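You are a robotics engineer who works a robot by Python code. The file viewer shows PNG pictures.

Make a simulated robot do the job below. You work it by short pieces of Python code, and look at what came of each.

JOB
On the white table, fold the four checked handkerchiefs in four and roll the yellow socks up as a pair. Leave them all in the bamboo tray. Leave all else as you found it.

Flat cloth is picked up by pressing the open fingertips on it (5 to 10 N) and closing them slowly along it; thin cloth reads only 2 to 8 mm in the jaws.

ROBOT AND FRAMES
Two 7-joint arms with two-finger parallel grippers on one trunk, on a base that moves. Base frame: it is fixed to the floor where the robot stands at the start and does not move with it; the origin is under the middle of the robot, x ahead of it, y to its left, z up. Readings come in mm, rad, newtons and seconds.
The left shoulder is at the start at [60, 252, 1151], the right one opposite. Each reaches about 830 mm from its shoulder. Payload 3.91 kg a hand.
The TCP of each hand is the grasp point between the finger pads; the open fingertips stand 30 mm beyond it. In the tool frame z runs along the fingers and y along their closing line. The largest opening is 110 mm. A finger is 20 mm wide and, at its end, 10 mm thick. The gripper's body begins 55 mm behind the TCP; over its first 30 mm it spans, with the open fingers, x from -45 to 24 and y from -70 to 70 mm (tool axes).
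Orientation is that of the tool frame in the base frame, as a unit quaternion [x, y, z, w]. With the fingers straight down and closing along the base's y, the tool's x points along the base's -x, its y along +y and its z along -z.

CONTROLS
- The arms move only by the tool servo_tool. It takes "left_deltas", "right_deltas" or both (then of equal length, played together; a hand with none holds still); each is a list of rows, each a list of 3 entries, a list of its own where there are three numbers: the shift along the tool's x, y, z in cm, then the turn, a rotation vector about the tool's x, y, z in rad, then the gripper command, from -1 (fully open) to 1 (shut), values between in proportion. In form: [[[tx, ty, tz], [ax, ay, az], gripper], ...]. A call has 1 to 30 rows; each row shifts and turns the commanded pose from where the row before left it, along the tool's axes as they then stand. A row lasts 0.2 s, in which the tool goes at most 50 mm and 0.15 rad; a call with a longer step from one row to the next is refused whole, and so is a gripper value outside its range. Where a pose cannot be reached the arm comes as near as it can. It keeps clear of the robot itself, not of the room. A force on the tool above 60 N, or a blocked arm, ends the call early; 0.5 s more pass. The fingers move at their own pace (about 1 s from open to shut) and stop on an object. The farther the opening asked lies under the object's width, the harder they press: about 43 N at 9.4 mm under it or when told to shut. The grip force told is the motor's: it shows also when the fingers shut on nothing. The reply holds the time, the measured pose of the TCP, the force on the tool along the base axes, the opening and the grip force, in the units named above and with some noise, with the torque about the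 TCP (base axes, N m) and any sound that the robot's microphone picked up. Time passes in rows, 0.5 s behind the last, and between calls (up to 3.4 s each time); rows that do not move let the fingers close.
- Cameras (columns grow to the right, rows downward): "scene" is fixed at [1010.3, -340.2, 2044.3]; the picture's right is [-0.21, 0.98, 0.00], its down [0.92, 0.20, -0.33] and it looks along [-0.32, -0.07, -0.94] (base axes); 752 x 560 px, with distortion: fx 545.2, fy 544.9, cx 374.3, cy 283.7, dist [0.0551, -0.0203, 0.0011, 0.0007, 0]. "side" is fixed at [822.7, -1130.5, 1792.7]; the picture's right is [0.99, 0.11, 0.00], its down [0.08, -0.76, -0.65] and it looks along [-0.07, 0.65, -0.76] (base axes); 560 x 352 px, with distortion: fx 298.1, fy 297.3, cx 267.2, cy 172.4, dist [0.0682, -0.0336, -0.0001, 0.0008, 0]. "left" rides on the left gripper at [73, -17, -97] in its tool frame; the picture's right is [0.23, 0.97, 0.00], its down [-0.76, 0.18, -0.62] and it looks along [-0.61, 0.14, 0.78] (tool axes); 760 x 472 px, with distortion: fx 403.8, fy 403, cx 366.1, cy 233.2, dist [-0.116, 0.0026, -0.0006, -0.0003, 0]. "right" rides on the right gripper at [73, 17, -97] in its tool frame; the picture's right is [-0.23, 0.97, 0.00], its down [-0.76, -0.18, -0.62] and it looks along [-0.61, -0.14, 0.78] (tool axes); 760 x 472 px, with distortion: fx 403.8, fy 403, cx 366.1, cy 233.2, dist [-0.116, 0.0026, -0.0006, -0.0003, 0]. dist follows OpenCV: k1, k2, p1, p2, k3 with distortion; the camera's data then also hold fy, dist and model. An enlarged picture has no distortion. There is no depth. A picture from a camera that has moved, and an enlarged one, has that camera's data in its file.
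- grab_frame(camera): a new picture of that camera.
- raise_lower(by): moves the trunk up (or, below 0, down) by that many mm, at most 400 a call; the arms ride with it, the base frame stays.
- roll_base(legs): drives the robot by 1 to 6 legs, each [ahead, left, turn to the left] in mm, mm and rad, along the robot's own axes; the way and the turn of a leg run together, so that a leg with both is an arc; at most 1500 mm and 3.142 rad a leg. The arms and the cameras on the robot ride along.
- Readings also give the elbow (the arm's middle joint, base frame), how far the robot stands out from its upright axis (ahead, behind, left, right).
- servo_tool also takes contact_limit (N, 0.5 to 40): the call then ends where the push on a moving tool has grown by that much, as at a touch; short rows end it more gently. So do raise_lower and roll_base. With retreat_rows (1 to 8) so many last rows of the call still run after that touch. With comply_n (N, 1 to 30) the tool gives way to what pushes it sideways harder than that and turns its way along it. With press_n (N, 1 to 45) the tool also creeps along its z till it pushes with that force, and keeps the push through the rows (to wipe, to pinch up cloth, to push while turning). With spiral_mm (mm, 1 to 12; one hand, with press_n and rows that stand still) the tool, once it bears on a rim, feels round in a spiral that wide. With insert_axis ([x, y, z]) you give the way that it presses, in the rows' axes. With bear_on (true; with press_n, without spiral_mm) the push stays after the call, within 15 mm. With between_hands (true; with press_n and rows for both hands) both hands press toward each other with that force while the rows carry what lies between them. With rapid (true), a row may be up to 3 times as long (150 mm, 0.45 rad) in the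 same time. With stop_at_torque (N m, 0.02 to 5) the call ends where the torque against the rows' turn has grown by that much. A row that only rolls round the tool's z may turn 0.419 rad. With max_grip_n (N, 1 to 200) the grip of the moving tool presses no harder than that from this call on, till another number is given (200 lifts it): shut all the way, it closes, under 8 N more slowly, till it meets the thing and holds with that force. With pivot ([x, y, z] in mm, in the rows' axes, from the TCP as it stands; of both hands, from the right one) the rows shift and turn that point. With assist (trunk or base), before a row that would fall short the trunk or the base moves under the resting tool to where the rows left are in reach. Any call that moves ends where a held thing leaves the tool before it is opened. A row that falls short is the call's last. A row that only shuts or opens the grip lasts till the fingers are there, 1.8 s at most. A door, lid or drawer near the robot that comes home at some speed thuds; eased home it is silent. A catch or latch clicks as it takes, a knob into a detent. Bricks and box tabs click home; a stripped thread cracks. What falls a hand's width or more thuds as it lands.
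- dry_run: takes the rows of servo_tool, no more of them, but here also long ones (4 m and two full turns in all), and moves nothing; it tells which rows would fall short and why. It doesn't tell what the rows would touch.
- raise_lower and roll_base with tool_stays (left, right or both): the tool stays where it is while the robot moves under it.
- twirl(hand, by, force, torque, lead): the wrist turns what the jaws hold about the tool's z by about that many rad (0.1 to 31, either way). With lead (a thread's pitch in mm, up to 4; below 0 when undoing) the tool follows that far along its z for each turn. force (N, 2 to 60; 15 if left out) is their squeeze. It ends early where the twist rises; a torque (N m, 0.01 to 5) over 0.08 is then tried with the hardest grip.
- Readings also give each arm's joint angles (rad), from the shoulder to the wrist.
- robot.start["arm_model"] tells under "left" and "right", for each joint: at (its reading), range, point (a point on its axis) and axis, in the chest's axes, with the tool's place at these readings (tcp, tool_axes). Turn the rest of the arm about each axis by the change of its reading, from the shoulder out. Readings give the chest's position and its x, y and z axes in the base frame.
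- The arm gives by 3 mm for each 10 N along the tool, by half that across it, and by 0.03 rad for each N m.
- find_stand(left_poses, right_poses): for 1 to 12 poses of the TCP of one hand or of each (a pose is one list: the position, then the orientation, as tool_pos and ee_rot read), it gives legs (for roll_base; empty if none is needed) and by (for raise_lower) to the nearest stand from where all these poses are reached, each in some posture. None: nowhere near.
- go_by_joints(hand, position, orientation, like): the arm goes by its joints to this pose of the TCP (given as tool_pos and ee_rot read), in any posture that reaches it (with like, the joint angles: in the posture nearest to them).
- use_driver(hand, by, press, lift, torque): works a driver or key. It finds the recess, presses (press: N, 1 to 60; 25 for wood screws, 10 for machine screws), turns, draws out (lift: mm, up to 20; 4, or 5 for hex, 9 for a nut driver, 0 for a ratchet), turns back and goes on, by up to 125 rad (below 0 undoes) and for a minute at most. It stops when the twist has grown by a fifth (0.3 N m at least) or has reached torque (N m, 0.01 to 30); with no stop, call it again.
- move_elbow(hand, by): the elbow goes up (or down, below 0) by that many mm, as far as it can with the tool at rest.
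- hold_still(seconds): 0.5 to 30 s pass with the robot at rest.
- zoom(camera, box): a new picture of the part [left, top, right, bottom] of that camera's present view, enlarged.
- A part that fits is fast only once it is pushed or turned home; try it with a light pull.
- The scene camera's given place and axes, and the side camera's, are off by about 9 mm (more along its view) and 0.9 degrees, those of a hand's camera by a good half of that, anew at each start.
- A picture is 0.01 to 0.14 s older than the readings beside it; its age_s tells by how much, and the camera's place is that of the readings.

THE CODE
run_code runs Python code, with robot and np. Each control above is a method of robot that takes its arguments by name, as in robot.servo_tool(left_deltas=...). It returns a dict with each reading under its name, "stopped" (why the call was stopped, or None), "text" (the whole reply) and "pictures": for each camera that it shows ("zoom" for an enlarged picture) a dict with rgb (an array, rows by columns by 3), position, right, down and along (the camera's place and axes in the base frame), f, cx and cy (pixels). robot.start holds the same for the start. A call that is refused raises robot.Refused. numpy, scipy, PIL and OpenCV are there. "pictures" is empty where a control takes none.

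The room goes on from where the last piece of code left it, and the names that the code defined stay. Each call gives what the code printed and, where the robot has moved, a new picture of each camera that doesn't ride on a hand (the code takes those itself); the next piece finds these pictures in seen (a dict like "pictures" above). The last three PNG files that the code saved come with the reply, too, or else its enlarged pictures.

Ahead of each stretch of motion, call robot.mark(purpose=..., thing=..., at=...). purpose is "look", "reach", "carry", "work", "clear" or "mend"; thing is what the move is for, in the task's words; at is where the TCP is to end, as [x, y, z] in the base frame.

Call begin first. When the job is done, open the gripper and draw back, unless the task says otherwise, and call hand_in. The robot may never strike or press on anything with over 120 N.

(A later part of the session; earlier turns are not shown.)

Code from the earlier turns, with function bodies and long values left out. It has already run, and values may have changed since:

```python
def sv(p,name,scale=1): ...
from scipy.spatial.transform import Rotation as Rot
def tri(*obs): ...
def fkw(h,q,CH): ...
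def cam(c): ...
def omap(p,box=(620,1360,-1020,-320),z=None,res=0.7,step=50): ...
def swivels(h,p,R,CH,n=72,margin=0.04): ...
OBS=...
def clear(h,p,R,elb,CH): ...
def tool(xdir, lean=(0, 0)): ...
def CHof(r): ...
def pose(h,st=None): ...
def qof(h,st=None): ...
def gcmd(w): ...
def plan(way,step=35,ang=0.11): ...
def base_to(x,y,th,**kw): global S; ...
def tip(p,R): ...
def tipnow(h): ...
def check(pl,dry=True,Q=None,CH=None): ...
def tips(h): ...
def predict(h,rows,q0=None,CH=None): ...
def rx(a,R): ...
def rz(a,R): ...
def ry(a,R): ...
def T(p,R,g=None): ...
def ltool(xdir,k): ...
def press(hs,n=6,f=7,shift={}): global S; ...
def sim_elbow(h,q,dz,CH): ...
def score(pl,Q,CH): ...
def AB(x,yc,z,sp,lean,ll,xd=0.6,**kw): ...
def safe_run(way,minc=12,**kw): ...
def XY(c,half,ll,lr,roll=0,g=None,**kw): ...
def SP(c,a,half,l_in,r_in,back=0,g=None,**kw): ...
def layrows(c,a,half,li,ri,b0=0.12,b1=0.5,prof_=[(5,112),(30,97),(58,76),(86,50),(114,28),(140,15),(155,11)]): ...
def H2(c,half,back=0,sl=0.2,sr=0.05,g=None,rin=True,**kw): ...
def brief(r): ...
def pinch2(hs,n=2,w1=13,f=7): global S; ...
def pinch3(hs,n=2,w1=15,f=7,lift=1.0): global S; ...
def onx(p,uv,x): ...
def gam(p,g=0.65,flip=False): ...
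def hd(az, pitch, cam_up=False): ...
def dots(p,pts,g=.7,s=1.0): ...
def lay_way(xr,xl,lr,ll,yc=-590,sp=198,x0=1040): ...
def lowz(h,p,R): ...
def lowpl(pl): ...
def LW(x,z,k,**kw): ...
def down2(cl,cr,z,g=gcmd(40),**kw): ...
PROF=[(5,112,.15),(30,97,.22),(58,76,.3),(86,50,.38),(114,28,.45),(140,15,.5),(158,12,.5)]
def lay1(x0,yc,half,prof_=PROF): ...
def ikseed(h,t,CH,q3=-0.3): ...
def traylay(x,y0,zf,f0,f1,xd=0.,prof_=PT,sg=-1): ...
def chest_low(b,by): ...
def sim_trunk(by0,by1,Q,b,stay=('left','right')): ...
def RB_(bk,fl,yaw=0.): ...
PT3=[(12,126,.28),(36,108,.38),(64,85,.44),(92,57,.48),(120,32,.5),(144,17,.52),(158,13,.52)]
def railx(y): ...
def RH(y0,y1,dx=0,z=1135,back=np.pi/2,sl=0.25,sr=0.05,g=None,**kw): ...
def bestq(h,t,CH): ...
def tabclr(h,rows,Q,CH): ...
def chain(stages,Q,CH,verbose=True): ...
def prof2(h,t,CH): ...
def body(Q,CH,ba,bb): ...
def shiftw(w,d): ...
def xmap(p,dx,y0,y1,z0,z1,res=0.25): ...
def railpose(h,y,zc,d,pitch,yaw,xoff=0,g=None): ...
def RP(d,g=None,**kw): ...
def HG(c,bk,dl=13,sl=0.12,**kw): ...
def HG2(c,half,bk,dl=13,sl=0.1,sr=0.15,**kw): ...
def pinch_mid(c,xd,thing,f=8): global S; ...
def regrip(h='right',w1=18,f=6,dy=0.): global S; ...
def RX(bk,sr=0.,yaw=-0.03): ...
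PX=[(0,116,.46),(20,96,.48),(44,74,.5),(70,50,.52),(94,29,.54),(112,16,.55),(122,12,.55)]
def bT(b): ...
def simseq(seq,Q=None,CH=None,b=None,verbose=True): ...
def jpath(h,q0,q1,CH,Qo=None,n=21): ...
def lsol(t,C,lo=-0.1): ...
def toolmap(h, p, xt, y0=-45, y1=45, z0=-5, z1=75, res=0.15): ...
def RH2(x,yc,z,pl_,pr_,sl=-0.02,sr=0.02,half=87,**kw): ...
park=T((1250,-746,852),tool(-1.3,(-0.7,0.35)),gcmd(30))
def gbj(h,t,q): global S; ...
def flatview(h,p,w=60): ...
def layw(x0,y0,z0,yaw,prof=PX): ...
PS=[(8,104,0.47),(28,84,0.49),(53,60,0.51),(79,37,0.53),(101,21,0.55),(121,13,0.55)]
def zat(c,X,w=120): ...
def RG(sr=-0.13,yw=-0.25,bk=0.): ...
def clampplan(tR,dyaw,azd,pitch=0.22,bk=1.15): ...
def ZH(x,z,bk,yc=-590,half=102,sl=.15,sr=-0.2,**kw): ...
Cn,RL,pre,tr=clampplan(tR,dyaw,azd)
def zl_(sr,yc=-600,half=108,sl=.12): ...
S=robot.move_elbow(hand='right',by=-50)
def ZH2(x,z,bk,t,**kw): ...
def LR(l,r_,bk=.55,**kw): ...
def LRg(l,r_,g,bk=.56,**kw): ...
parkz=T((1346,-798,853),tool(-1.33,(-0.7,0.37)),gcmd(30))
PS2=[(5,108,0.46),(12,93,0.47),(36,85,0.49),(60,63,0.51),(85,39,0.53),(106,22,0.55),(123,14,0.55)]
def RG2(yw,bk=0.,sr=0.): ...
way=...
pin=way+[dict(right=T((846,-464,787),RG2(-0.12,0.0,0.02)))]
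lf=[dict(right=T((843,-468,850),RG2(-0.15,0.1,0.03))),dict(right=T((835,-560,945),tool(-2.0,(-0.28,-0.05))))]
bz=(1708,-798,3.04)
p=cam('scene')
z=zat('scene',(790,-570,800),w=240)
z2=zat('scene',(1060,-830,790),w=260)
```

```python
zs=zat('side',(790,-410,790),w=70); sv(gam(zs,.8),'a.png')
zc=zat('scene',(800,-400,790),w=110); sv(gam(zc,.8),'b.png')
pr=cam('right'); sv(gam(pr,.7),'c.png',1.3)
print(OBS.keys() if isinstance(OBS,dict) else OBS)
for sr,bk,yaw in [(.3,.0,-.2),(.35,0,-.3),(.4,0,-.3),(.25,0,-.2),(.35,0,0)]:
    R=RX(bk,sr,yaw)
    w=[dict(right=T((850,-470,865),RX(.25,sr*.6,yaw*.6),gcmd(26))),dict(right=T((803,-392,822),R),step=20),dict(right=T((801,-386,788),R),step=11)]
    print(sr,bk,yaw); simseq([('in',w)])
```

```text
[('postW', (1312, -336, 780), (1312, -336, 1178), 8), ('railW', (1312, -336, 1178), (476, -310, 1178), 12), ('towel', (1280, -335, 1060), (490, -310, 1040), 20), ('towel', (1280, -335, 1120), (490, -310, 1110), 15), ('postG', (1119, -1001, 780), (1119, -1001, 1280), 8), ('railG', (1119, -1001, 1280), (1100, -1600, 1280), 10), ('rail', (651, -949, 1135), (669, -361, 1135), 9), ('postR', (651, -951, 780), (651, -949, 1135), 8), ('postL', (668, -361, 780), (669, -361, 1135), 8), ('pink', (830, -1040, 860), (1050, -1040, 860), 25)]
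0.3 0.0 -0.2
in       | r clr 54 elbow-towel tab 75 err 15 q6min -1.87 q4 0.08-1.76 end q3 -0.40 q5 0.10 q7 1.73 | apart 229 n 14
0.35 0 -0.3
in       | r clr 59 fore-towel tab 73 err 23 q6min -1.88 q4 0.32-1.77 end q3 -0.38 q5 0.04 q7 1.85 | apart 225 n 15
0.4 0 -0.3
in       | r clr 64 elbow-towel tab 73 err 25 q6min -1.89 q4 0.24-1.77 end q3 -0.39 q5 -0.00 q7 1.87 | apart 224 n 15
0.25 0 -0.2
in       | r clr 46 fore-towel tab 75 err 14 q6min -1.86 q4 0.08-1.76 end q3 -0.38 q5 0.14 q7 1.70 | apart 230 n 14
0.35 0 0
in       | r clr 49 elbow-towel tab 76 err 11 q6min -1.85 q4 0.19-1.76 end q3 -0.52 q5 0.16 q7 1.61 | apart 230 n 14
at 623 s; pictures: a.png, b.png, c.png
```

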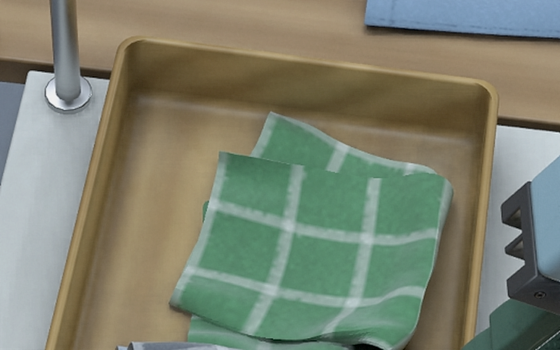

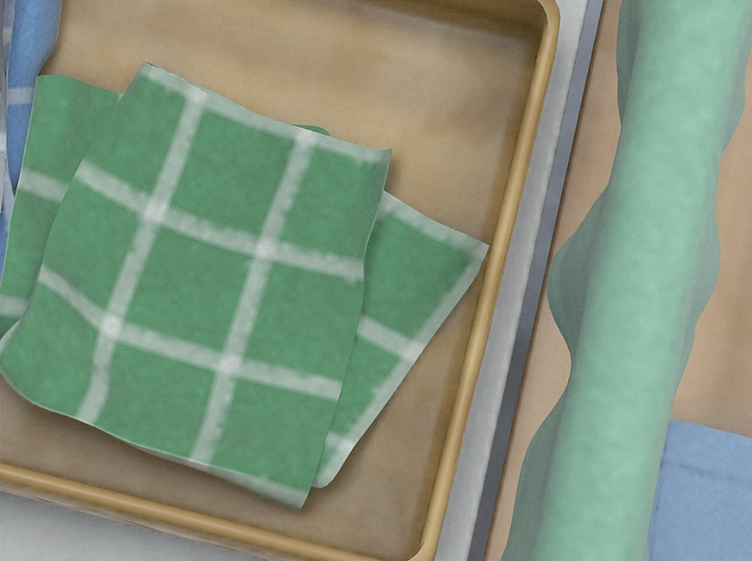

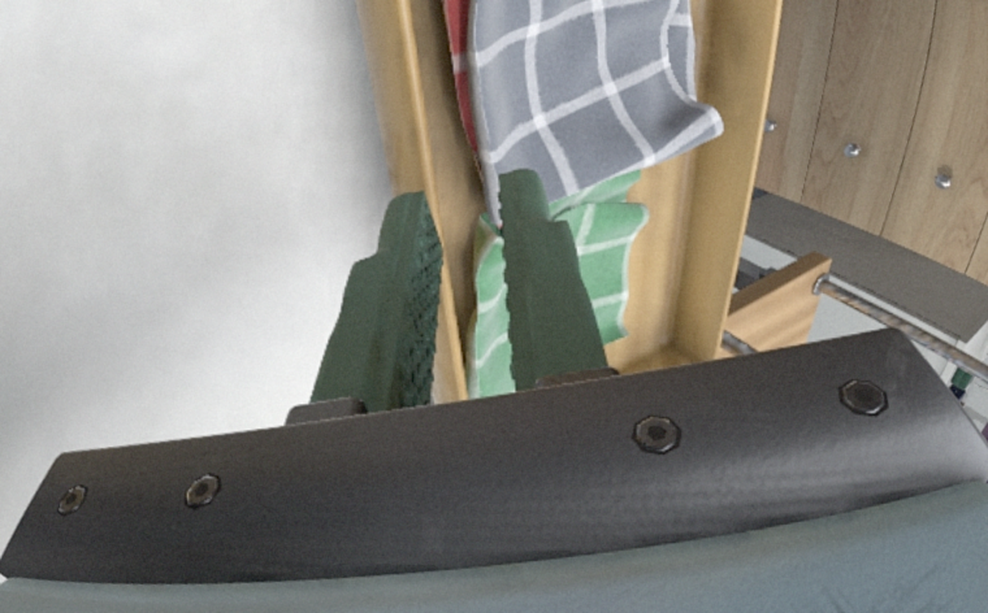

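```python
bF=(1708,-798,3.04)
w_in=way
w_lift=[dict(right=T((843,-468,850),RX(.06,.03,-.12)),step=18),dict(right=T((838,-495,925),RX(.2,.04,-.12)),step=25),dict(right=T((838,-575,955),RX(.25,0,-.15)),step=25)]
Q1,C1,b1=simseq([('in',w_in),('lift',w_lift),('base',bF)])
p_,R_,_=fkw('right',Q1['right'],C1); print('tip',(p_+30*R_[:,2]).round())
for yaw in [-.35,-.2,0]:
  for y0 in [-610,-630]:
    w_lay=[dict(right=T((1118,y0,893),RX(.1,0,yaw))),dict(right=T((1095,y0+8,862),RX(.05,0,yaw)),step=16),dict(right=T((1060,y0+20,825),RX(0,0,yaw)),step=16),dict(right=T((1025,y0+32,795),RX(0,0,yaw)),step=16)]
    w_A=[dict(right=T((1025,y0+32,830),RX(0,0,yaw))),dict(right=T((1100,y0+90,815),RX(0,0,0))),dict(right=T((1105,y0+95,783),RX(0,0,0)))]
    w_up=[dict(right=T((1100,y0+80,880),RX(.15,0,0))),dict(right=T((1090,-560,1000),RX(.5,-.1,0))),dict(right=T((1090,-560,1110),RX(.8,-.2,0)))]
    print(yaw,y0); Q2,C2,b2=simseq([('lay',w_lay),('A',w_A),('up',w_up)],Q1,C1,b1)
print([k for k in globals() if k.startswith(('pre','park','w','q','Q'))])
```

```text
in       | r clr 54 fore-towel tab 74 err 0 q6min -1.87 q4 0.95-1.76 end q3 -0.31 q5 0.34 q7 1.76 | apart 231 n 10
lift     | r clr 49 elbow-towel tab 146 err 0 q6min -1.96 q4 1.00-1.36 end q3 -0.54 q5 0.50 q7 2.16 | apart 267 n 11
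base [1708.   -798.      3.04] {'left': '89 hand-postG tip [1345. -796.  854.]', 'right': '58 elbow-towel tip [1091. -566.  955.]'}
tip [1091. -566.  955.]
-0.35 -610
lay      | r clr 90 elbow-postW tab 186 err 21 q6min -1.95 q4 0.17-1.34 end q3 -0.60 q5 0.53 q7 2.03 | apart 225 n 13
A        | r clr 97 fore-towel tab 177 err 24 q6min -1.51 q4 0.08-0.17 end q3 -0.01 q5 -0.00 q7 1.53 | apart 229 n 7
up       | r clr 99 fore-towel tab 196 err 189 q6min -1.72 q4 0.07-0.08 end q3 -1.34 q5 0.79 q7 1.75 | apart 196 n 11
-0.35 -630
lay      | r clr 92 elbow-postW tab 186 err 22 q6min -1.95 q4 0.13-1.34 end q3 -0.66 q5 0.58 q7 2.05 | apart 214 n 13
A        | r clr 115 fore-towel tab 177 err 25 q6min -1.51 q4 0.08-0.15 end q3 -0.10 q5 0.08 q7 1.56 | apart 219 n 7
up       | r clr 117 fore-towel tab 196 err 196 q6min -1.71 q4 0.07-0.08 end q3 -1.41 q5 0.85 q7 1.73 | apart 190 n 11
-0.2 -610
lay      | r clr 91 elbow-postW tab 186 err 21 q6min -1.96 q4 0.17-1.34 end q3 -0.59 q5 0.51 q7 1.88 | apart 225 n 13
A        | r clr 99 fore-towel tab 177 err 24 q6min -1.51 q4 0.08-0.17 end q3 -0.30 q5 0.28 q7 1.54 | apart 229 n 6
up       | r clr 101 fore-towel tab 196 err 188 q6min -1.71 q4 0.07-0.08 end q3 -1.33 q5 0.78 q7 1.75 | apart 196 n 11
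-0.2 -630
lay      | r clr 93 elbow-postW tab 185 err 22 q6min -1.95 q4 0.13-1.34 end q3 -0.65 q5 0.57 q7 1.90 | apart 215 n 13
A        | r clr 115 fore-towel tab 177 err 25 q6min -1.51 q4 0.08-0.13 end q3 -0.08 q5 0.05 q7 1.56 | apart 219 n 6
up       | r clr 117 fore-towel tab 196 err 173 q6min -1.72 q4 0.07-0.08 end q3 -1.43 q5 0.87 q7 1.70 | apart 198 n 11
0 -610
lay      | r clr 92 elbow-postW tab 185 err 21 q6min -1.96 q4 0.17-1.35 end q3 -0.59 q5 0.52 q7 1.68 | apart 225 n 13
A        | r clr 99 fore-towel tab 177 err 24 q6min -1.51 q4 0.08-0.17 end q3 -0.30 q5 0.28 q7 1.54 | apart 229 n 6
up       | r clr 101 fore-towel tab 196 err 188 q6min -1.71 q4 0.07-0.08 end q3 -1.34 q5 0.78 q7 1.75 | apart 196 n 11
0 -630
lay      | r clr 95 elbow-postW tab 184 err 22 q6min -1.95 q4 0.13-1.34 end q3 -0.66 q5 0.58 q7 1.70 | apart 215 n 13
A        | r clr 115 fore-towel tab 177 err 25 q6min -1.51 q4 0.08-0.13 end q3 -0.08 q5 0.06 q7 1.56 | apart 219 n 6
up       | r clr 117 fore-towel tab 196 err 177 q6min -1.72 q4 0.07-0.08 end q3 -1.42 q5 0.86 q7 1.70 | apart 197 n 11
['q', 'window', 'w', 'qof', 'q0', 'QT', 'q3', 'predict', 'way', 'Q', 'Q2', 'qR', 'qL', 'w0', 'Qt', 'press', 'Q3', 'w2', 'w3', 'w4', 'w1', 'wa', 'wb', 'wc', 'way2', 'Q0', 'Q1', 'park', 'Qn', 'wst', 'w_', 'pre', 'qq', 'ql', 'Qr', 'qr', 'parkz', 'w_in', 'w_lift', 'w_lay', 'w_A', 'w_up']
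at 623 s; pictures: none, as the robot has not moved
```

```python
print('parkz',parkz); print('pre',pre); print('park',park); print(pose('left')[1].round(2))
for yaw in [-.3]:
  for y0,x0 in [(-610,1195),(-630,1195),(-630,1210)]:
    w_lay=[dict(right=T((x0-30,y0+10,925),RX(.22,0,yaw))),dict(right=T((x0,y0,893),RX(.15,0,yaw))),dict(right=T((x0-20,y0+6,862),RX(.1,0,yaw)),step=16),dict(right=T((x0-55,y0+17,825),RX(0.05,0,yaw)),step=16),dict(right=T((x0-90,y0+28,795),RX(0,0,yaw)),step=16)]
    w_A=[dict(right=T((x0-90,y0+28,830),RX(0,0,yaw))),dict(right=T((x0-25,y0+90,815),RX(0,0,0))),dict(right=T((x0-20,y0+95,783),RX(0,0,0)))]
    w_up=[dict(right=T((x0-20,y0+85,880),RX(.25,0,0))),dict(right=T((1170,-550,1000),RX(.6,-.1,0))),dict(right=T((1160,-560,1100),RX(.9,-.2,0)))]
    print(yaw,y0,x0); Q2,C2,b2=simseq([('lay',w_lay),('A',w_A),('up',w_up)],Q1,C1,b1)
    for az in [2.0,2.3]:
        w_cl=[dict(left=T((1200,-700,895),hd(az,.22))),dict(left=T((1150,-610,895),hd(az,.22)))]
        Q3_,_,_=simseq([('cl',w_cl)],Q2,C2,b2)
```

```text
parkz (array([1367.  , -809.1 ,  871.32]), array([[ 0.01, -0.71, -0.7 ],
       [-0.85, -0.37,  0.37],
       [-0.53,  0.59, -0.61]]), 0.4545454545454546)
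pre [1126.96 -812.25  985.05]
park (array([1271.  , -756.5 ,  870.67]), array([[ 0.04, -0.71, -0.7 ],
       [-0.85, -0.39,  0.35],
       [-0.52,  0.58, -0.62]]), 0.4545454545454546)
[[ 0.04 -0.7  -0.71]
 [-0.85 -0.4   0.34]
 [-0.52  0.59 -0.61]]
-0.3 -610 1195
lay      | r clr 61 elbow-postW tab 165 err 0 q6min -1.96 q4 0.95-1.72 end q3 -0.90 q5 0.83 q7 2.31 | apart 196 n 16
A        | r clr 28 fore-postW tab 145 err 0 q6min -1.75 q4 1.02-1.41 end q3 -0.89 q5 0.91 q7 2.10 | apart 258 n 5
up       | r clr 24 fore-postW tab 161 err 0 q6min -1.73 q4 1.52-2.15 end q3 -0.59 q5 0.81 q7 2.33 | apart 245 n 10
cl       | l clr 134 fore-postG tab 75 err 0 q6min -1.33 q4 1.50-2.41 end q3 -0.96 q5 0.91 q7 -0.28 | apart 187 n 12
cl       | l clr 187 hand-postG tab 88 err 0 q6min -1.33 q4 1.60-2.40 end q3 -0.77 q5 0.13 q7 0.15 | apart 170 n 11
-0.3 -630 1195
lay      | r clr 64 elbow-postW tab 165 err 0 q6min -1.96 q4 0.94-1.70 end q3 -0.92 q5 0.83 q7 2.34 | apart 180 n 16
A        | r clr 41 fore-postW tab 145 err 0 q6min -1.76 q4 1.01-1.41 end q3 -0.92 q5 0.91 q7 2.14 | apart 244 n 5
up       | r clr 34 fore-postW tab 161 err 0 q6min -1.74 q4 1.52-2.15 end q3 -0.60 q5 0.82 q7 2.34 | apart 231 n 10
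cl       | l clr 134 fore-postG tab 75 err 0 q6min -1.33 q4 1.50-2.41 end q3 -0.96 q5 0.91 q7 -0.28 | apart 187 n 12
cl       | l clr 187 hand-postG tab 88 err 0 q6min -1.33 q4 1.60-2.40 end q3 -0.77 q5 0.13 q7 0.15 | apart 170 n 11
-0.3 -630 1210
lay      | r clr 59 elbow-postW tab 162 err 0 q6min -1.96 q4 1.05-1.77 end q3 -0.96 q5 0.86 q7 2.40 | apart 172 n 17
A        | r clr 36 fore-postW tab 145 err 0 q6min -1.75 q4 1.11-1.49 end q3 -0.95 q5 0.94 q7 2.19 | apart 243 n 5
up       | r clr 33 fore-postW tab 162 err 0 q6min -1.73 q4 1.60-2.15 end q3 -0.64 q5 0.83 q7 2.36 | apart 222 n 10
cl       | l clr 134 fore-postG tab 75 err 0 q6min -1.33 q4 1.50-2.41 end q3 -0.96 q5 0.91 q7 -0.28 | apart 187 n 12
cl       | l clr 187 hand-postG tab 88 err 0 q6min -1.33 q4 1.60-2.40 end q3 -0.77 q5 0.13 q7 0.15 | apart 170 n 11
at 623 s; pictures: none, as the robot has not moved
```

```python
robot.mark(purpose='mend',thing='green checked handkerchief',at=[846,-464,818])
r=safe_run(w_in)
pr=cam('right'); sv(dots(pr,[(846,-464,792)],s=1.3),'a.png')
zs=zat('side',(820,-450,800),w=80); sv(dots(zs,[(846,-464,792)],g=.8),'b.png')
```

```text
clear/err {'right': (54, 0)}
t 625.0 stopped: None {'stops so far': 1}
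  left tip [1100.1 -795.1  854. ] F [-0.2, 0.0, -0.1] Mx_tool 0.01 w 28.9 g 0.1 elb [ 1344. -1136.   858.] q [ 0.49  0.41 -1.03  2.44 -0.31 -1.43 -0.14] clr 89 hand-postG
  right tip [ 846.7 -465.1  800.6] F [0.0, -0.4, 0.6] Mx_tool -0.02 w 33.3 g 0.0 elb [1156. -459.  983.] q [ 1.28  0.18 -0.29  0.95  0.32 -1.77  1.75] clr 58 fore-towel
at 625 s; pictures: scene, side, a.png, b.png
```

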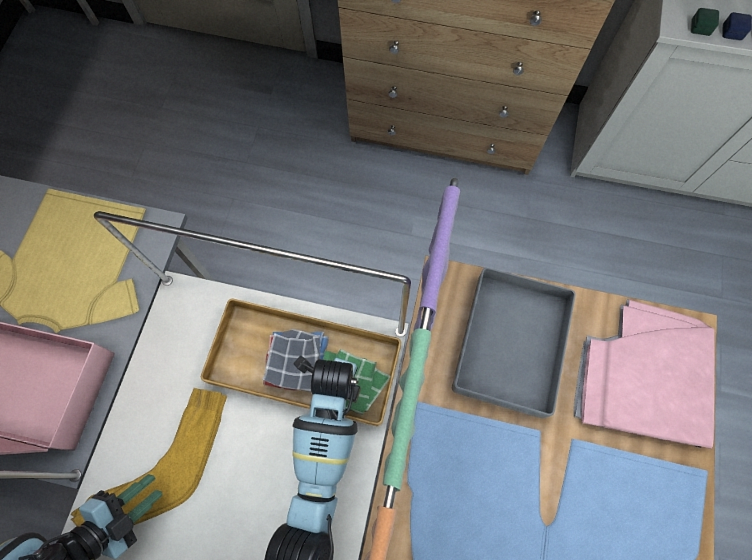

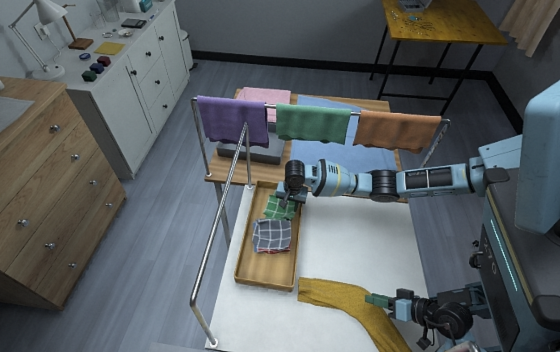

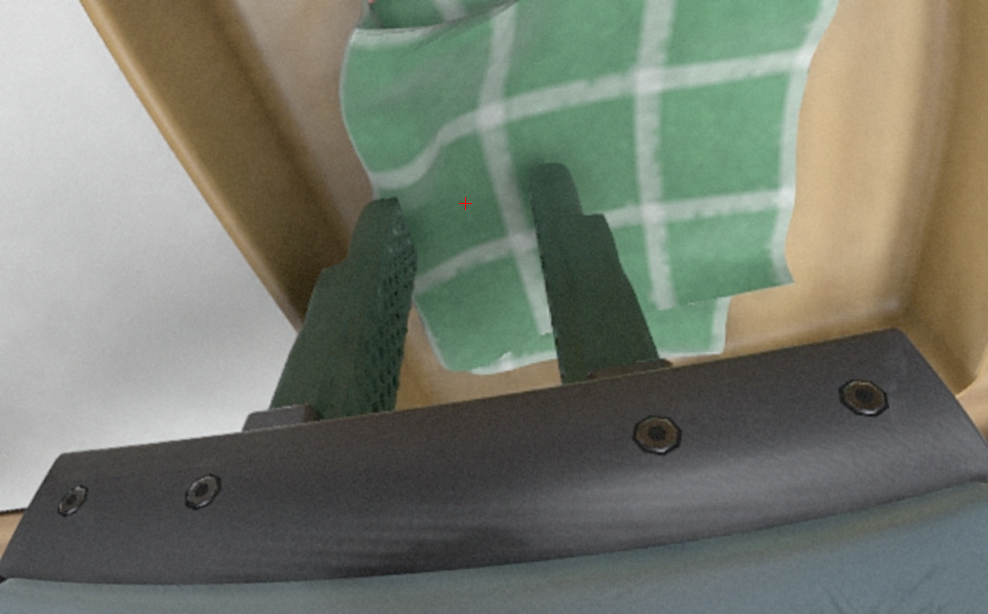

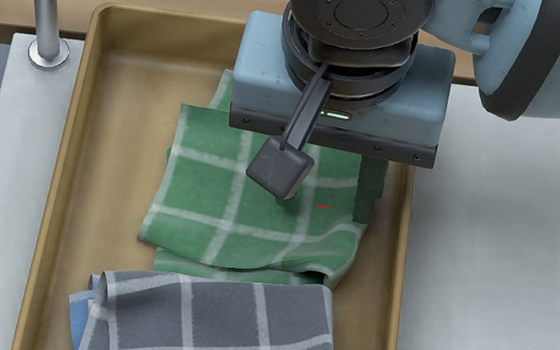

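```python
r=press(['right'],n=6,f=7,shift={'right':(-5,0,0)})
r=pinch3(['right'],n=4,w1=18,f=7)
pr=cam('right'); sv(gam(pr,.7),'a.png',1.3)
```

```text
t 626.6 stopped: None {'stops so far': 1}
  left tip [1100.2 -795.1  854. ] F [-0.2, 0.1, -0.2] Mx_tool -0.00 w 28.9 g 0.0 elb [ 1344. -1136.   858.] q [ 0.49  0.41 -1.03  2.44 -0.31 -1.43 -0.14] clr 89 hand-postG
  right tip [ 841.3 -465.4  788.3] F [0.2, -0.6, 1.3] Mx_tool -0.03 w 33.3 g 0.0 elb [1153. -463.  987.] q [ 1.3   0.17 -0.29  0.88  0.31 -1.72  1.74] clr 61 fore-towel
slow: 628.4 [(18.1, 1.4)]
t 634.4 stopped: None {'stops so far': 1}
  left tip [1100.5 -795.2  854.2] F [-0.2, 0.1, -0.1] Mx_tool -0.01 w 28.9 g 0.0 elb [ 1344. -1136.   858.] q [ 0.49  0.41 -1.03  2.44 -0.31 -1.43 -0.14] clr 90 hand-postG
  right tip [ 841.  -465.5  787.4] F [0.8, -0.2, 6.1] Mx_tool -0.01 w 2.2 g 11.7 elb [1152. -464.  987.] q [ 1.3   0.17 -0.29  0.87  0.32 -1.71  1.74] clr 61 fore-towel
at 634 s; pictures: scene, side, a.png
```

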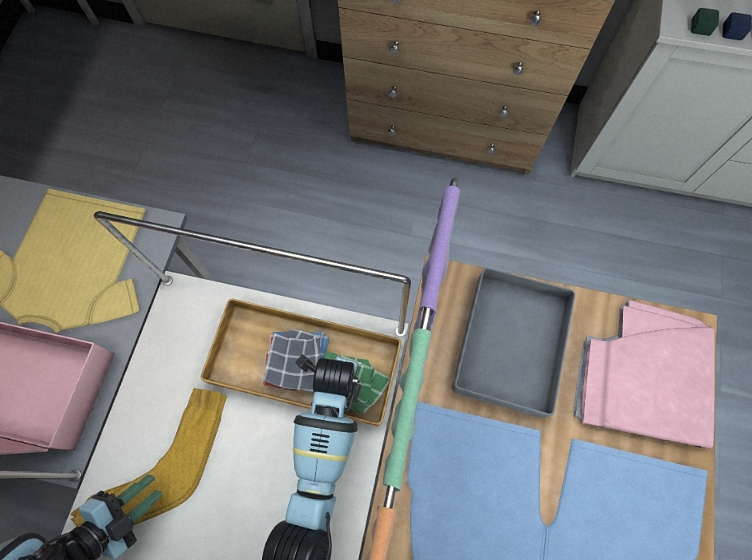

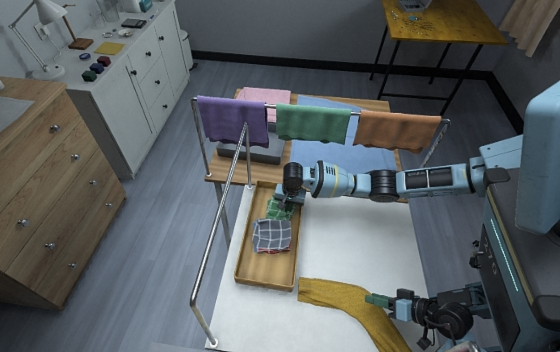

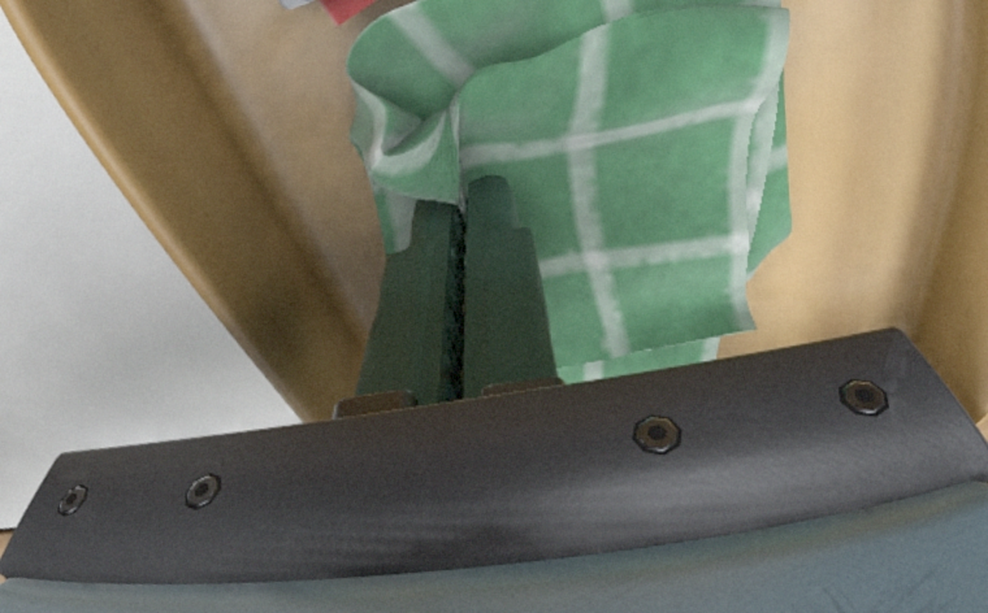

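```python
w_lift=[dict(right=T((839,-468,850),RX(.06,.03,-.12)),step=18),dict(right=T((836,-490,925),RX(.2,.04,-.12)),step=25),dict(right=T((838,-560,965),RX(.25,0,-.15)),step=25)]
robot.mark(purpose='mend',thing='green checked handkerchief',at=[845,-560,994])
r=safe_run(w_lift)
pr=cam('right'); sv(gam(pr,.7),'a.png',1.3)
zs=zat('side',(820,-540,880),w=130); sv(gam(zs,.8),'b.png',1.4)
pl_=zat('left',(840,-540,900),w=300); sv(gam(pl_,.7,True),'c.png')
```

```text
clear/err {'right': (42, 0)}
t 637.3 stopped: None {'stops so far': 1}
  left tip [1100.2 -795.1  853.9] F [0.0, 0.2, -0.2] Mx_tool -0.03 w 28.9 g 0.0 elb [ 1344. -1136.   858.] q [ 0.49  0.41 -1.03  2.44 -0.31 -1.42 -0.14] clr 89 hand-postG
  right tip [ 838.1 -560.2  961.9] F [0.2, -0.3, 0.3] Mx_tool -0.04 w 2.2 g 10.7 elb [1136. -480. 1010.] q [ 1.39  0.12 -0.41  1.36  0.37 -2.01  2.05] clr 77 elbow-towel
at 638 s; pictures: scene, side, a.png, b.png, c.png
```

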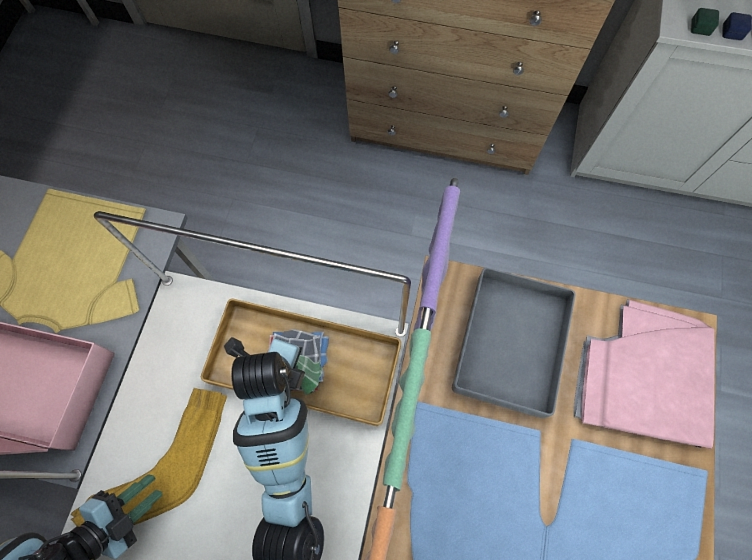

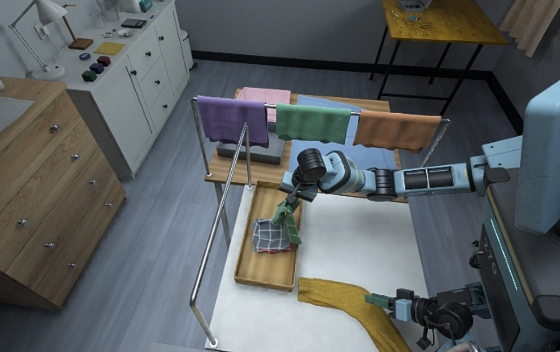

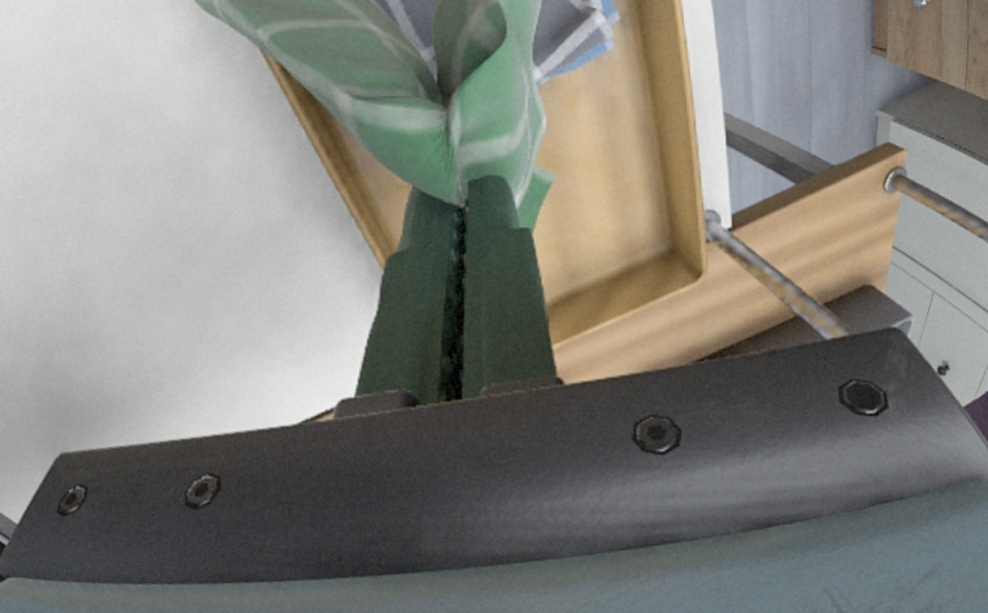

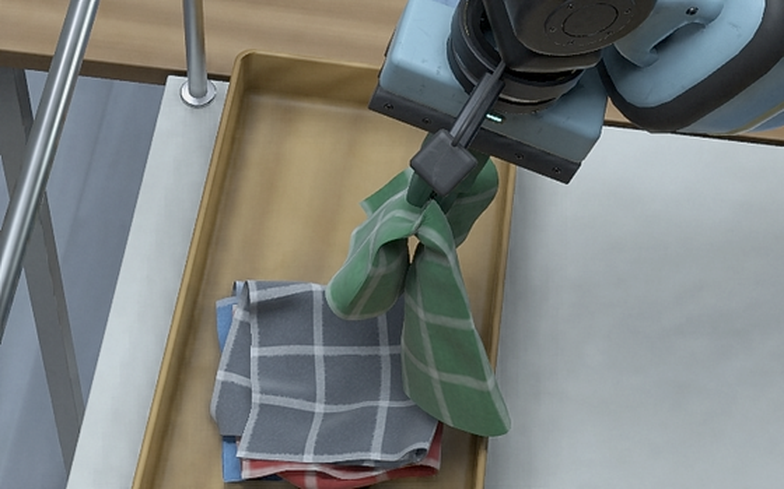

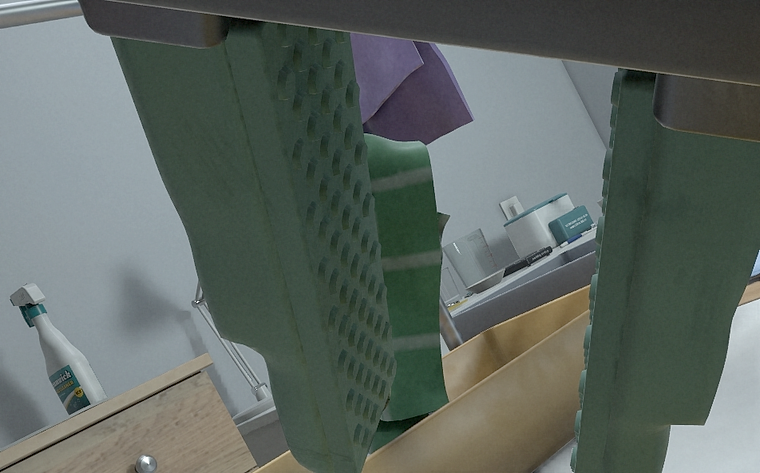

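```python
robot.mark(purpose='mend',thing='green checked handkerchief',at=[1098,-552,991])
r=base_to(*bF)
pr=cam('right'); sv(gam(pr,.7),'a.png',1.3)
tp=tipnow('right')
zs=zat('side',tp-[0,0,70],w=110); sv(gam(zs,.8),'b.png',1.4)
pl_=zat('left',tp-[0,0,70],w=300); sv(gam(pl_,.7,True),'c.png')
```

```text
base [1711.6, -792.7, 3.044]
t 640.1 stopped: None {'stops so far': 1}
  left tip [1349.3 -797.2  855.6] F [0.4, 0.2, -0.1] Mx_tool -0.06 w 28.9 g 0.1 elb [ 1578. -1146.   858.] q [ 0.49  0.41 -1.03  2.44 -0.31 -1.43 -0.14] clr 272 hand-postG
  right tip [1095.8 -553.2  964.4] F [0.9, -0.4, 0.6] Mx_tool -0.09 w 2.2 g 11.2 elb [1393. -483. 1010.] q [ 1.39  0.12 -0.4   1.36  0.37 -2.01  2.05] clr 96 fore-towel
at 642 s; pictures: scene, side, a.png, b.png, c.png
```

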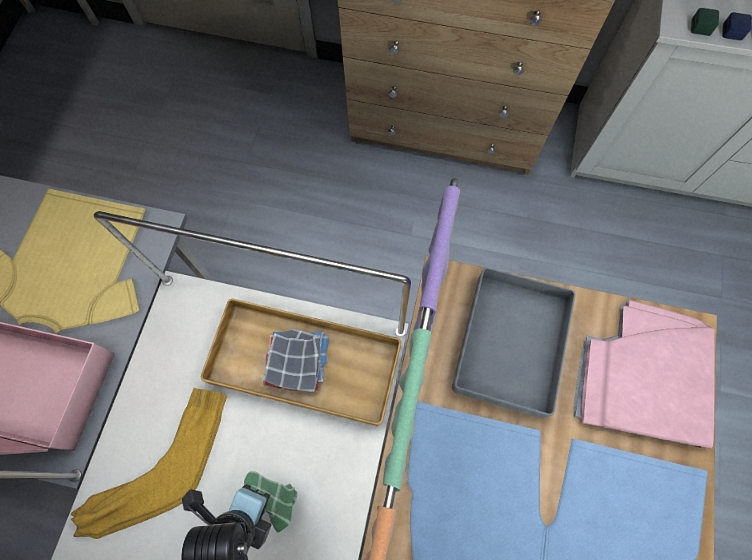

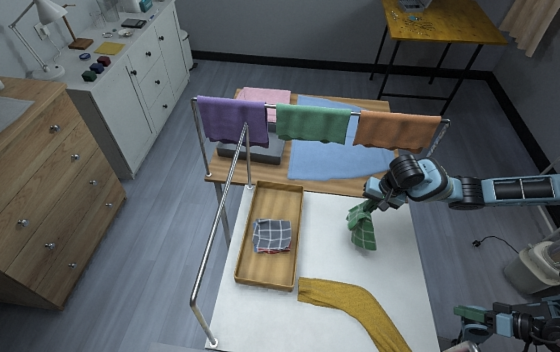

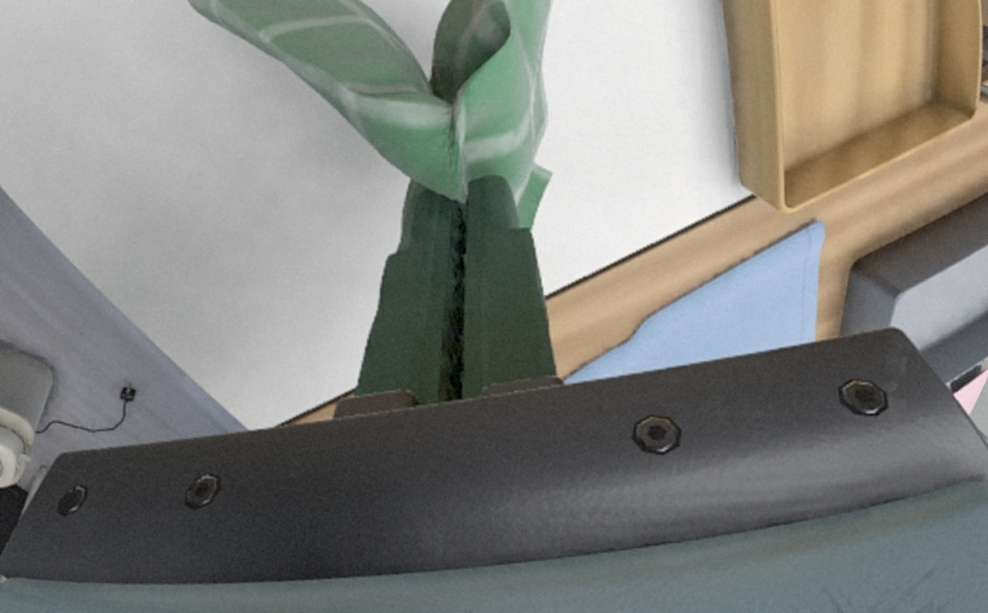

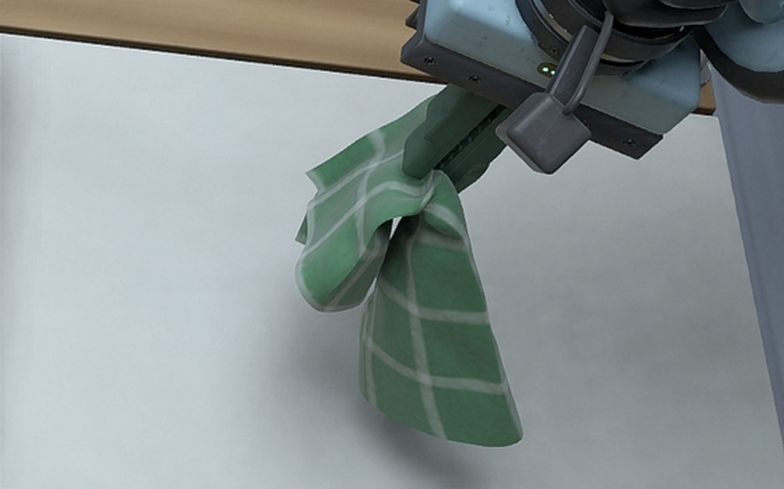

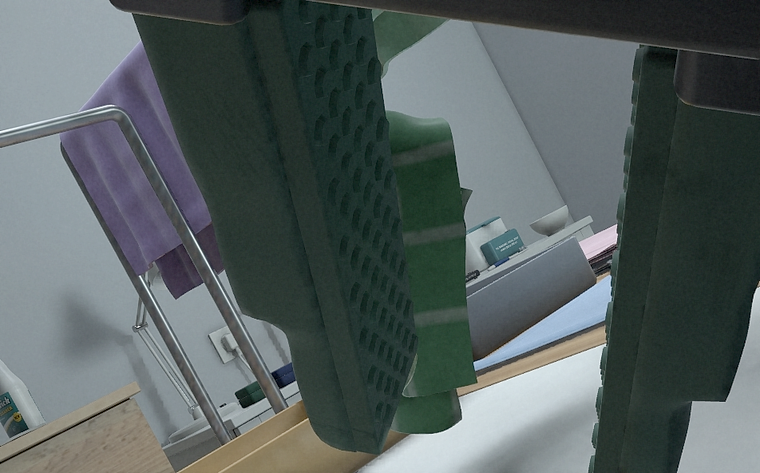

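```python
zc=zat('scene',tp-[10,0,50],w=125); sv(gam(zc,.8),'a.png',1.2)
zs=zat('side',tp-[0,0,70],w=93); sv(gam(zs,.7),'b.png',1.5)
pl_=zat('left',tp-[0,0,70],w=200); sv(gam(pl_,.55,True),'c.png',1.2)
```

```text
at 643 s; pictures: a.png, b.png, c.png
```

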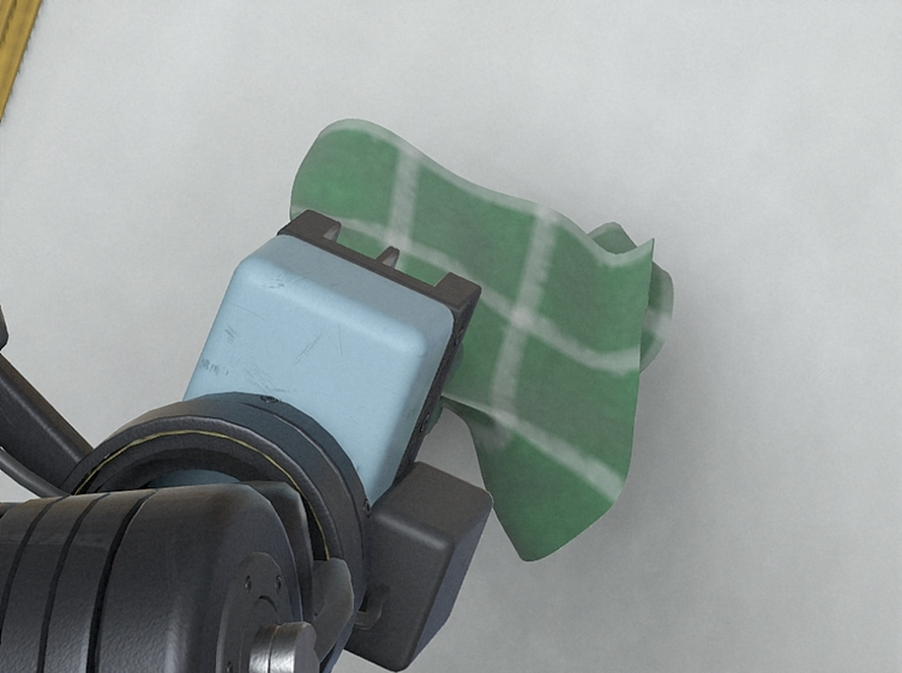

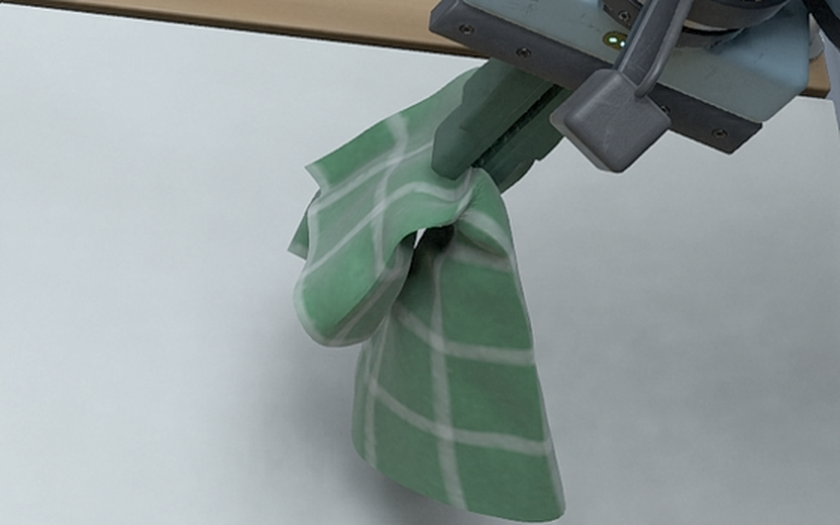

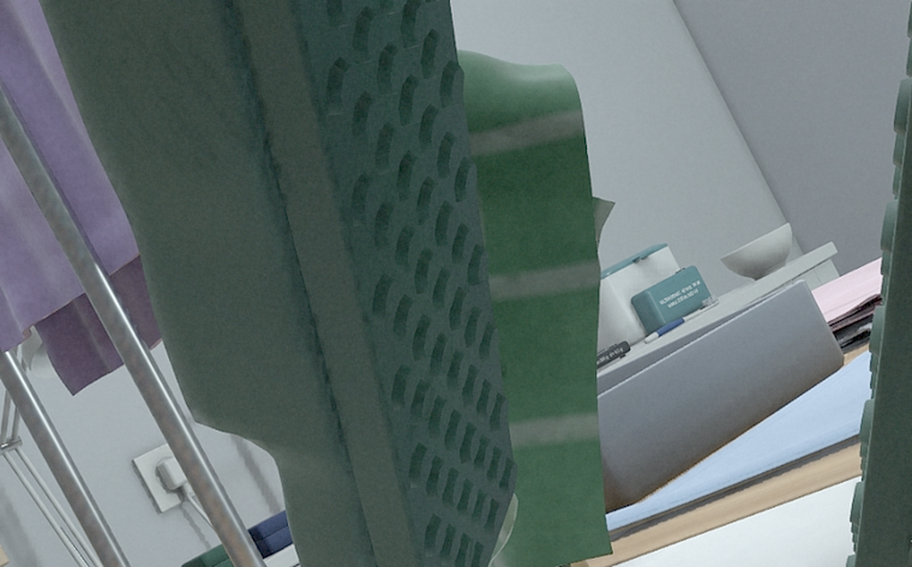

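```python
B,e=tri((zc,(654/1.2,240/1.2)),(zs,(306/1.5,166/1.5))); print('B',B.round(),e)
A_,e=tri((zc,(613/1.2,222/1.2)),(zs,(289/1.5,249/1.5))); print('A?',A_.round(),e)
pR,RR=pose('right'); print('B in tool (from tip)',(RR.T@(B-tipnow('right'))).round())
print(RR.round(2))
```

```text
B [1054. -510.  890.] [1.2, 1.2]
A? [1053. -528.  855.] [1.3, 1.3]
B in tool (from tip) [-34.  30.  85.]
[[-0.19 -0.95 -0.24]
 [-0.98  0.18  0.05]
 [-0.    0.25 -0.97]]
at 643 s; pictures: none, as the robot has not moved
```

```python
CH=CHof(S)
for az in [-1.8,-2.1,-2.4,-2.7]:
    for up in [True,False]:
        t=T((1150,-640,905),hd(az,.22,up))
        sw=swivels('right',t[0],t[1],CH)
        L=[(clear('right',t[0],t[1],e,CH),q,e) for q,e in sw if q[1]+.38*q[0]>.137]
        L=[l for l in L if l[0][0]>35 and l[2][2]<1050]
        print(az,up,len(L))
        for l in L[::max(1,len(L)//4)]: print('    %d %s'%l[0],l[1].round(2),l[2].round())
print(qof('right'),qof('left'))
d=ZH(1200,252,.99)
for h in d:
    t=d[h]; sw=swivels(h,t[0],t[1],CH); L=[(clear(h,t[0],t[1],e,CH),q,e) for q,e in sw if q[1]+.38*q[0]>.137]
    L=[l for l in L if l[0][0]>25 and l[2][2]<1050]
    print(h)
    for l in L[::max(1,len(L)//5)]: print('    %d %s'%l[0],l[1].round(2),l[2].round())
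```

```text
-1.8 True 18
    38 fore-postW [ 0.92  0.13  0.02  1.32 -1.7   1.56 -1.29] [1499. -480.  900.]
    51 fore-postW [ 0.93  0.03  0.16  1.32 -1.84  1.67 -1.31] [1492. -509.  899.]
    62 fore-postW [ 0.95 -0.07  0.3   1.32 -1.98  1.77 -1.35] [1484. -538.  903.]
    74 fore-postW [ 0.99 -0.17  0.45  1.32 -2.12  1.87 -1.4 ] [1474. -565.  912.]
    77 wrist-towel [ 1.05 -0.26  0.6   1.32 -2.28  1.96 -1.47] [1462. -589.  925.]
-1.8 False 18
    38 fore-postW [ 0.92  0.13  0.02  1.32 -1.7   1.56  1.85] [1499. -480.  900.]
    51 fore-postW [ 0.93  0.03  0.16  1.32 -1.84  1.67  1.83] [1492. -509.  899.]
    62 fore-postW [ 0.95 -0.07  0.3   1.32 -1.98  1.77  1.79] [1484. -538.  903.]
    74 fore-postW [ 0.99 -0.17  0.45  1.32 -2.12  1.87  1.74] [1474. -565.  912.]
    77 wrist-towel [ 1.05 -0.26  0.6   1.32 -2.28  1.96  1.67] [1462. -589.  925.]
-2.1 True 22
    40 fore-postW [ 0.79  0.45 -0.36  1.62 -1.53  0.91 -1.05] [1556. -393.  900.]
    51 fore-postW [ 0.75  0.33 -0.22  1.62  1.5  -1.04  2.09] [1558. -426.  884.]
    66 fore-postW [ 0.73  0.15 -0.02  1.62 -1.8   1.24 -1.08] [1554. -479.  869.]
    75 fore-postW [ 0.74  0.03  0.1   1.62  1.24 -1.36  2.02] [1548. -515.  867.]
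    76 wrist-postW [ 0.77 -0.15  0.29  1.62 -2.07  1.54 -1.2 ] [1534. -567.  873.]
-2.1 False 22
    40 fore-postW [ 0.79  0.45 -0.36  1.62 -1.53  0.91  2.09] [1556. -393.  900.]
    51 fore-postW [ 0.75  0.33 -0.22  1.62  1.5  -1.04 -1.05] [1558. -426.  884.]
    66 fore-postW [ 0.73  0.15 -0.02  1.62 -1.8   1.24  2.06] [1554. -479.  869.]
    75 fore-postW [ 0.74  0.03  0.1   1.62  1.24 -1.36 -1.12] [1548. -515.  867.]
    76 wrist-postW [ 0.77 -0.15  0.29  1.62 -2.07  1.54  1.94] [1534. -567.  873.]
-2.4 True 33
    35 fore-postW [ 1.25  0.88 -1.31  1.84 -0.11 -0.11 -1.96] [1526. -287. 1021.]
    61 fore-postW [ 0.84  0.7  -0.73  1.84  1.12 -0.35  2.83] [1569. -330.  939.]
    85 fore-postW [ 0.67  0.47 -0.41  1.84  1.15 -0.61  2.57] [1591. -390.  888.]
    105 wrist-postW [ 0.59  0.22 -0.16  1.84  1.09 -0.87  2.38] [1600. -465.  857.]
    105 wrist-postW [ 0.58 -0.05  0.07  1.84  0.99 -1.12  2.21] [1594. -546.  849.]
-2.4 False 33
    35 fore-postW [ 1.25  0.88 -1.31  1.84 -0.11 -0.11  1.18] [1526. -287. 1021.]
    61 fore-postW [ 0.84  0.7  -0.73  1.84  1.12 -0.35 -0.31] [1569. -330.  939.]
    85 fore-postW [ 0.67  0.47 -0.41  1.84  1.15 -0.61 -0.58] [1591. -390.  888.]
    105 wrist-postW [ 0.59  0.22 -0.16  1.84  1.09 -0.87 -0.76] [1600. -465.  857.]
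    105 wrist-postW [ 0.58 -0.05  0.07  1.84  0.99 -1.12 -0.93] [1594. -546.  849.]
-2.7 True 25
    64 fore-postW [ 1.37  0.83 -1.54  1.97  2.68  0.64  1.63] [1503. -296. 1033.]
    81 fore-postW [ 1.07  0.79 -1.16  1.97 -0.28 -0.55 -1.89] [1538. -310.  979.]
    121 fore-postW [ 0.67  0.52 -0.6   1.97  0.22 -0.54 -2.77] [1597. -383.  890.]
    159 fore-postW [ 0.51  0.2  -0.28  1.97  0.51 -0.68  2.89] [1626. -478.  848.]
    160 wrist-postW [ 0.47 -0.01 -0.12  1.97  0.59 -0.8   2.61] [1632. -542.  841.]
-2.7 False 25
    64 fore-postW [ 1.37  0.83 -1.54  1.97  2.68  0.64 -1.51] [1503. -296. 1033.]
    81 fore-postW [ 1.07  0.79 -1.16  1.97 -0.28 -0.55  1.26] [1538. -310.  979.]
    121 fore-postW [ 0.67  0.52 -0.6   1.97  0.22 -0.54  0.37] [1597. -383.  890.]
    159 fore-postW [ 0.51  0.2  -0.28  1.97  0.51 -0.68 -0.25] [1626. -478.  848.]
    160 wrist-postW [ 0.47 -0.01 -0.12  1.97  0.59 -0.8  -0.53] [1632. -542.  841.]
[ 1.39  0.12 -0.4   1.36  0.37 -2.01  2.05] [ 0.49  0.41 -1.03  2.44 -0.31 -1.43 -0.14]
left
    248 hand-postG [ 1.01 -0.25 -0.83  1.96  2.74  1.79  2.27] [1447. -922.  923.]
    248 hand-postG [ 1.07 -0.2  -0.87  1.96  2.8   1.82  2.34] [1430. -934.  930.]
    232 elbow-postG [ 1.12 -0.16 -0.91  1.96 -0.28 -1.84 -0.73] [1415. -946.  939.]
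    200 elbow-postG [ 1.24 -0.07 -1.    1.96 -0.15 -1.88 -0.57] [1385. -968.  962.]
    172 elbow-postG [ 1.36 -0.01 -1.1   1.96 -0.01 -1.89 -0.42] [1359. -987.  990.]
    149 elbow-postG [ 1.49  0.05 -1.21  1.96  0.13 -1.88 -0.26] [ 1337. -1003.  1024.]
right
    72 wrist-railW [ 1.02  1.08 -0.53  2.29 -2.37  1.1  -0.79] [1592. -245. 1047.]
    72 wrist-railW [ 0.86  0.87 -0.27  2.29  0.76 -1.27  2.16] [1584. -282.  985.]
    72 wrist-railW [ 0.79  0.57 -0.06  2.29 -2.46  1.49 -1.23] [1566. -352.  922.]
    72 wrist-railW [ 0.79  0.34  0.07  2.29  0.6  -1.64  1.72] [1548. -416.  893.]
    72 wrist-railW [ 0.84  0.03  0.23  2.29 -2.71  1.8  -1.71] [1519. -508.  882.]
at 643 s; pictures: none, as the robot has not moved
```

```python
yw=-.15
w_lay=[dict(right=T((1170,-605,962),RX(.38,0,yw))),dict(right=T((1243,-655,952),RX(.42,0,yw))),dict(right=T((1228,-653,918),RX(.3,0,yw)),step=20)]+[dict(right=T((x,y,z),RX(bk,0,yw)),step=18) for x,y,z,bk in [(1195,-649,880,.2),(1155,-643,842,.1),(1115,-637,812,.03),(1082,-632,797,0)]]
check(plan(w_lay))
```

```text
right 21 rows; min clear 55 elbow-postW @5; max err 0; end q [ 1.57  0.03 -1.08  0.63  0.96 -1.5   2.14] elb [1371. -529. 1055.]
  arms apart 133 @5
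dry: every row is in reach
at 643 s; pictures: scene, side
```

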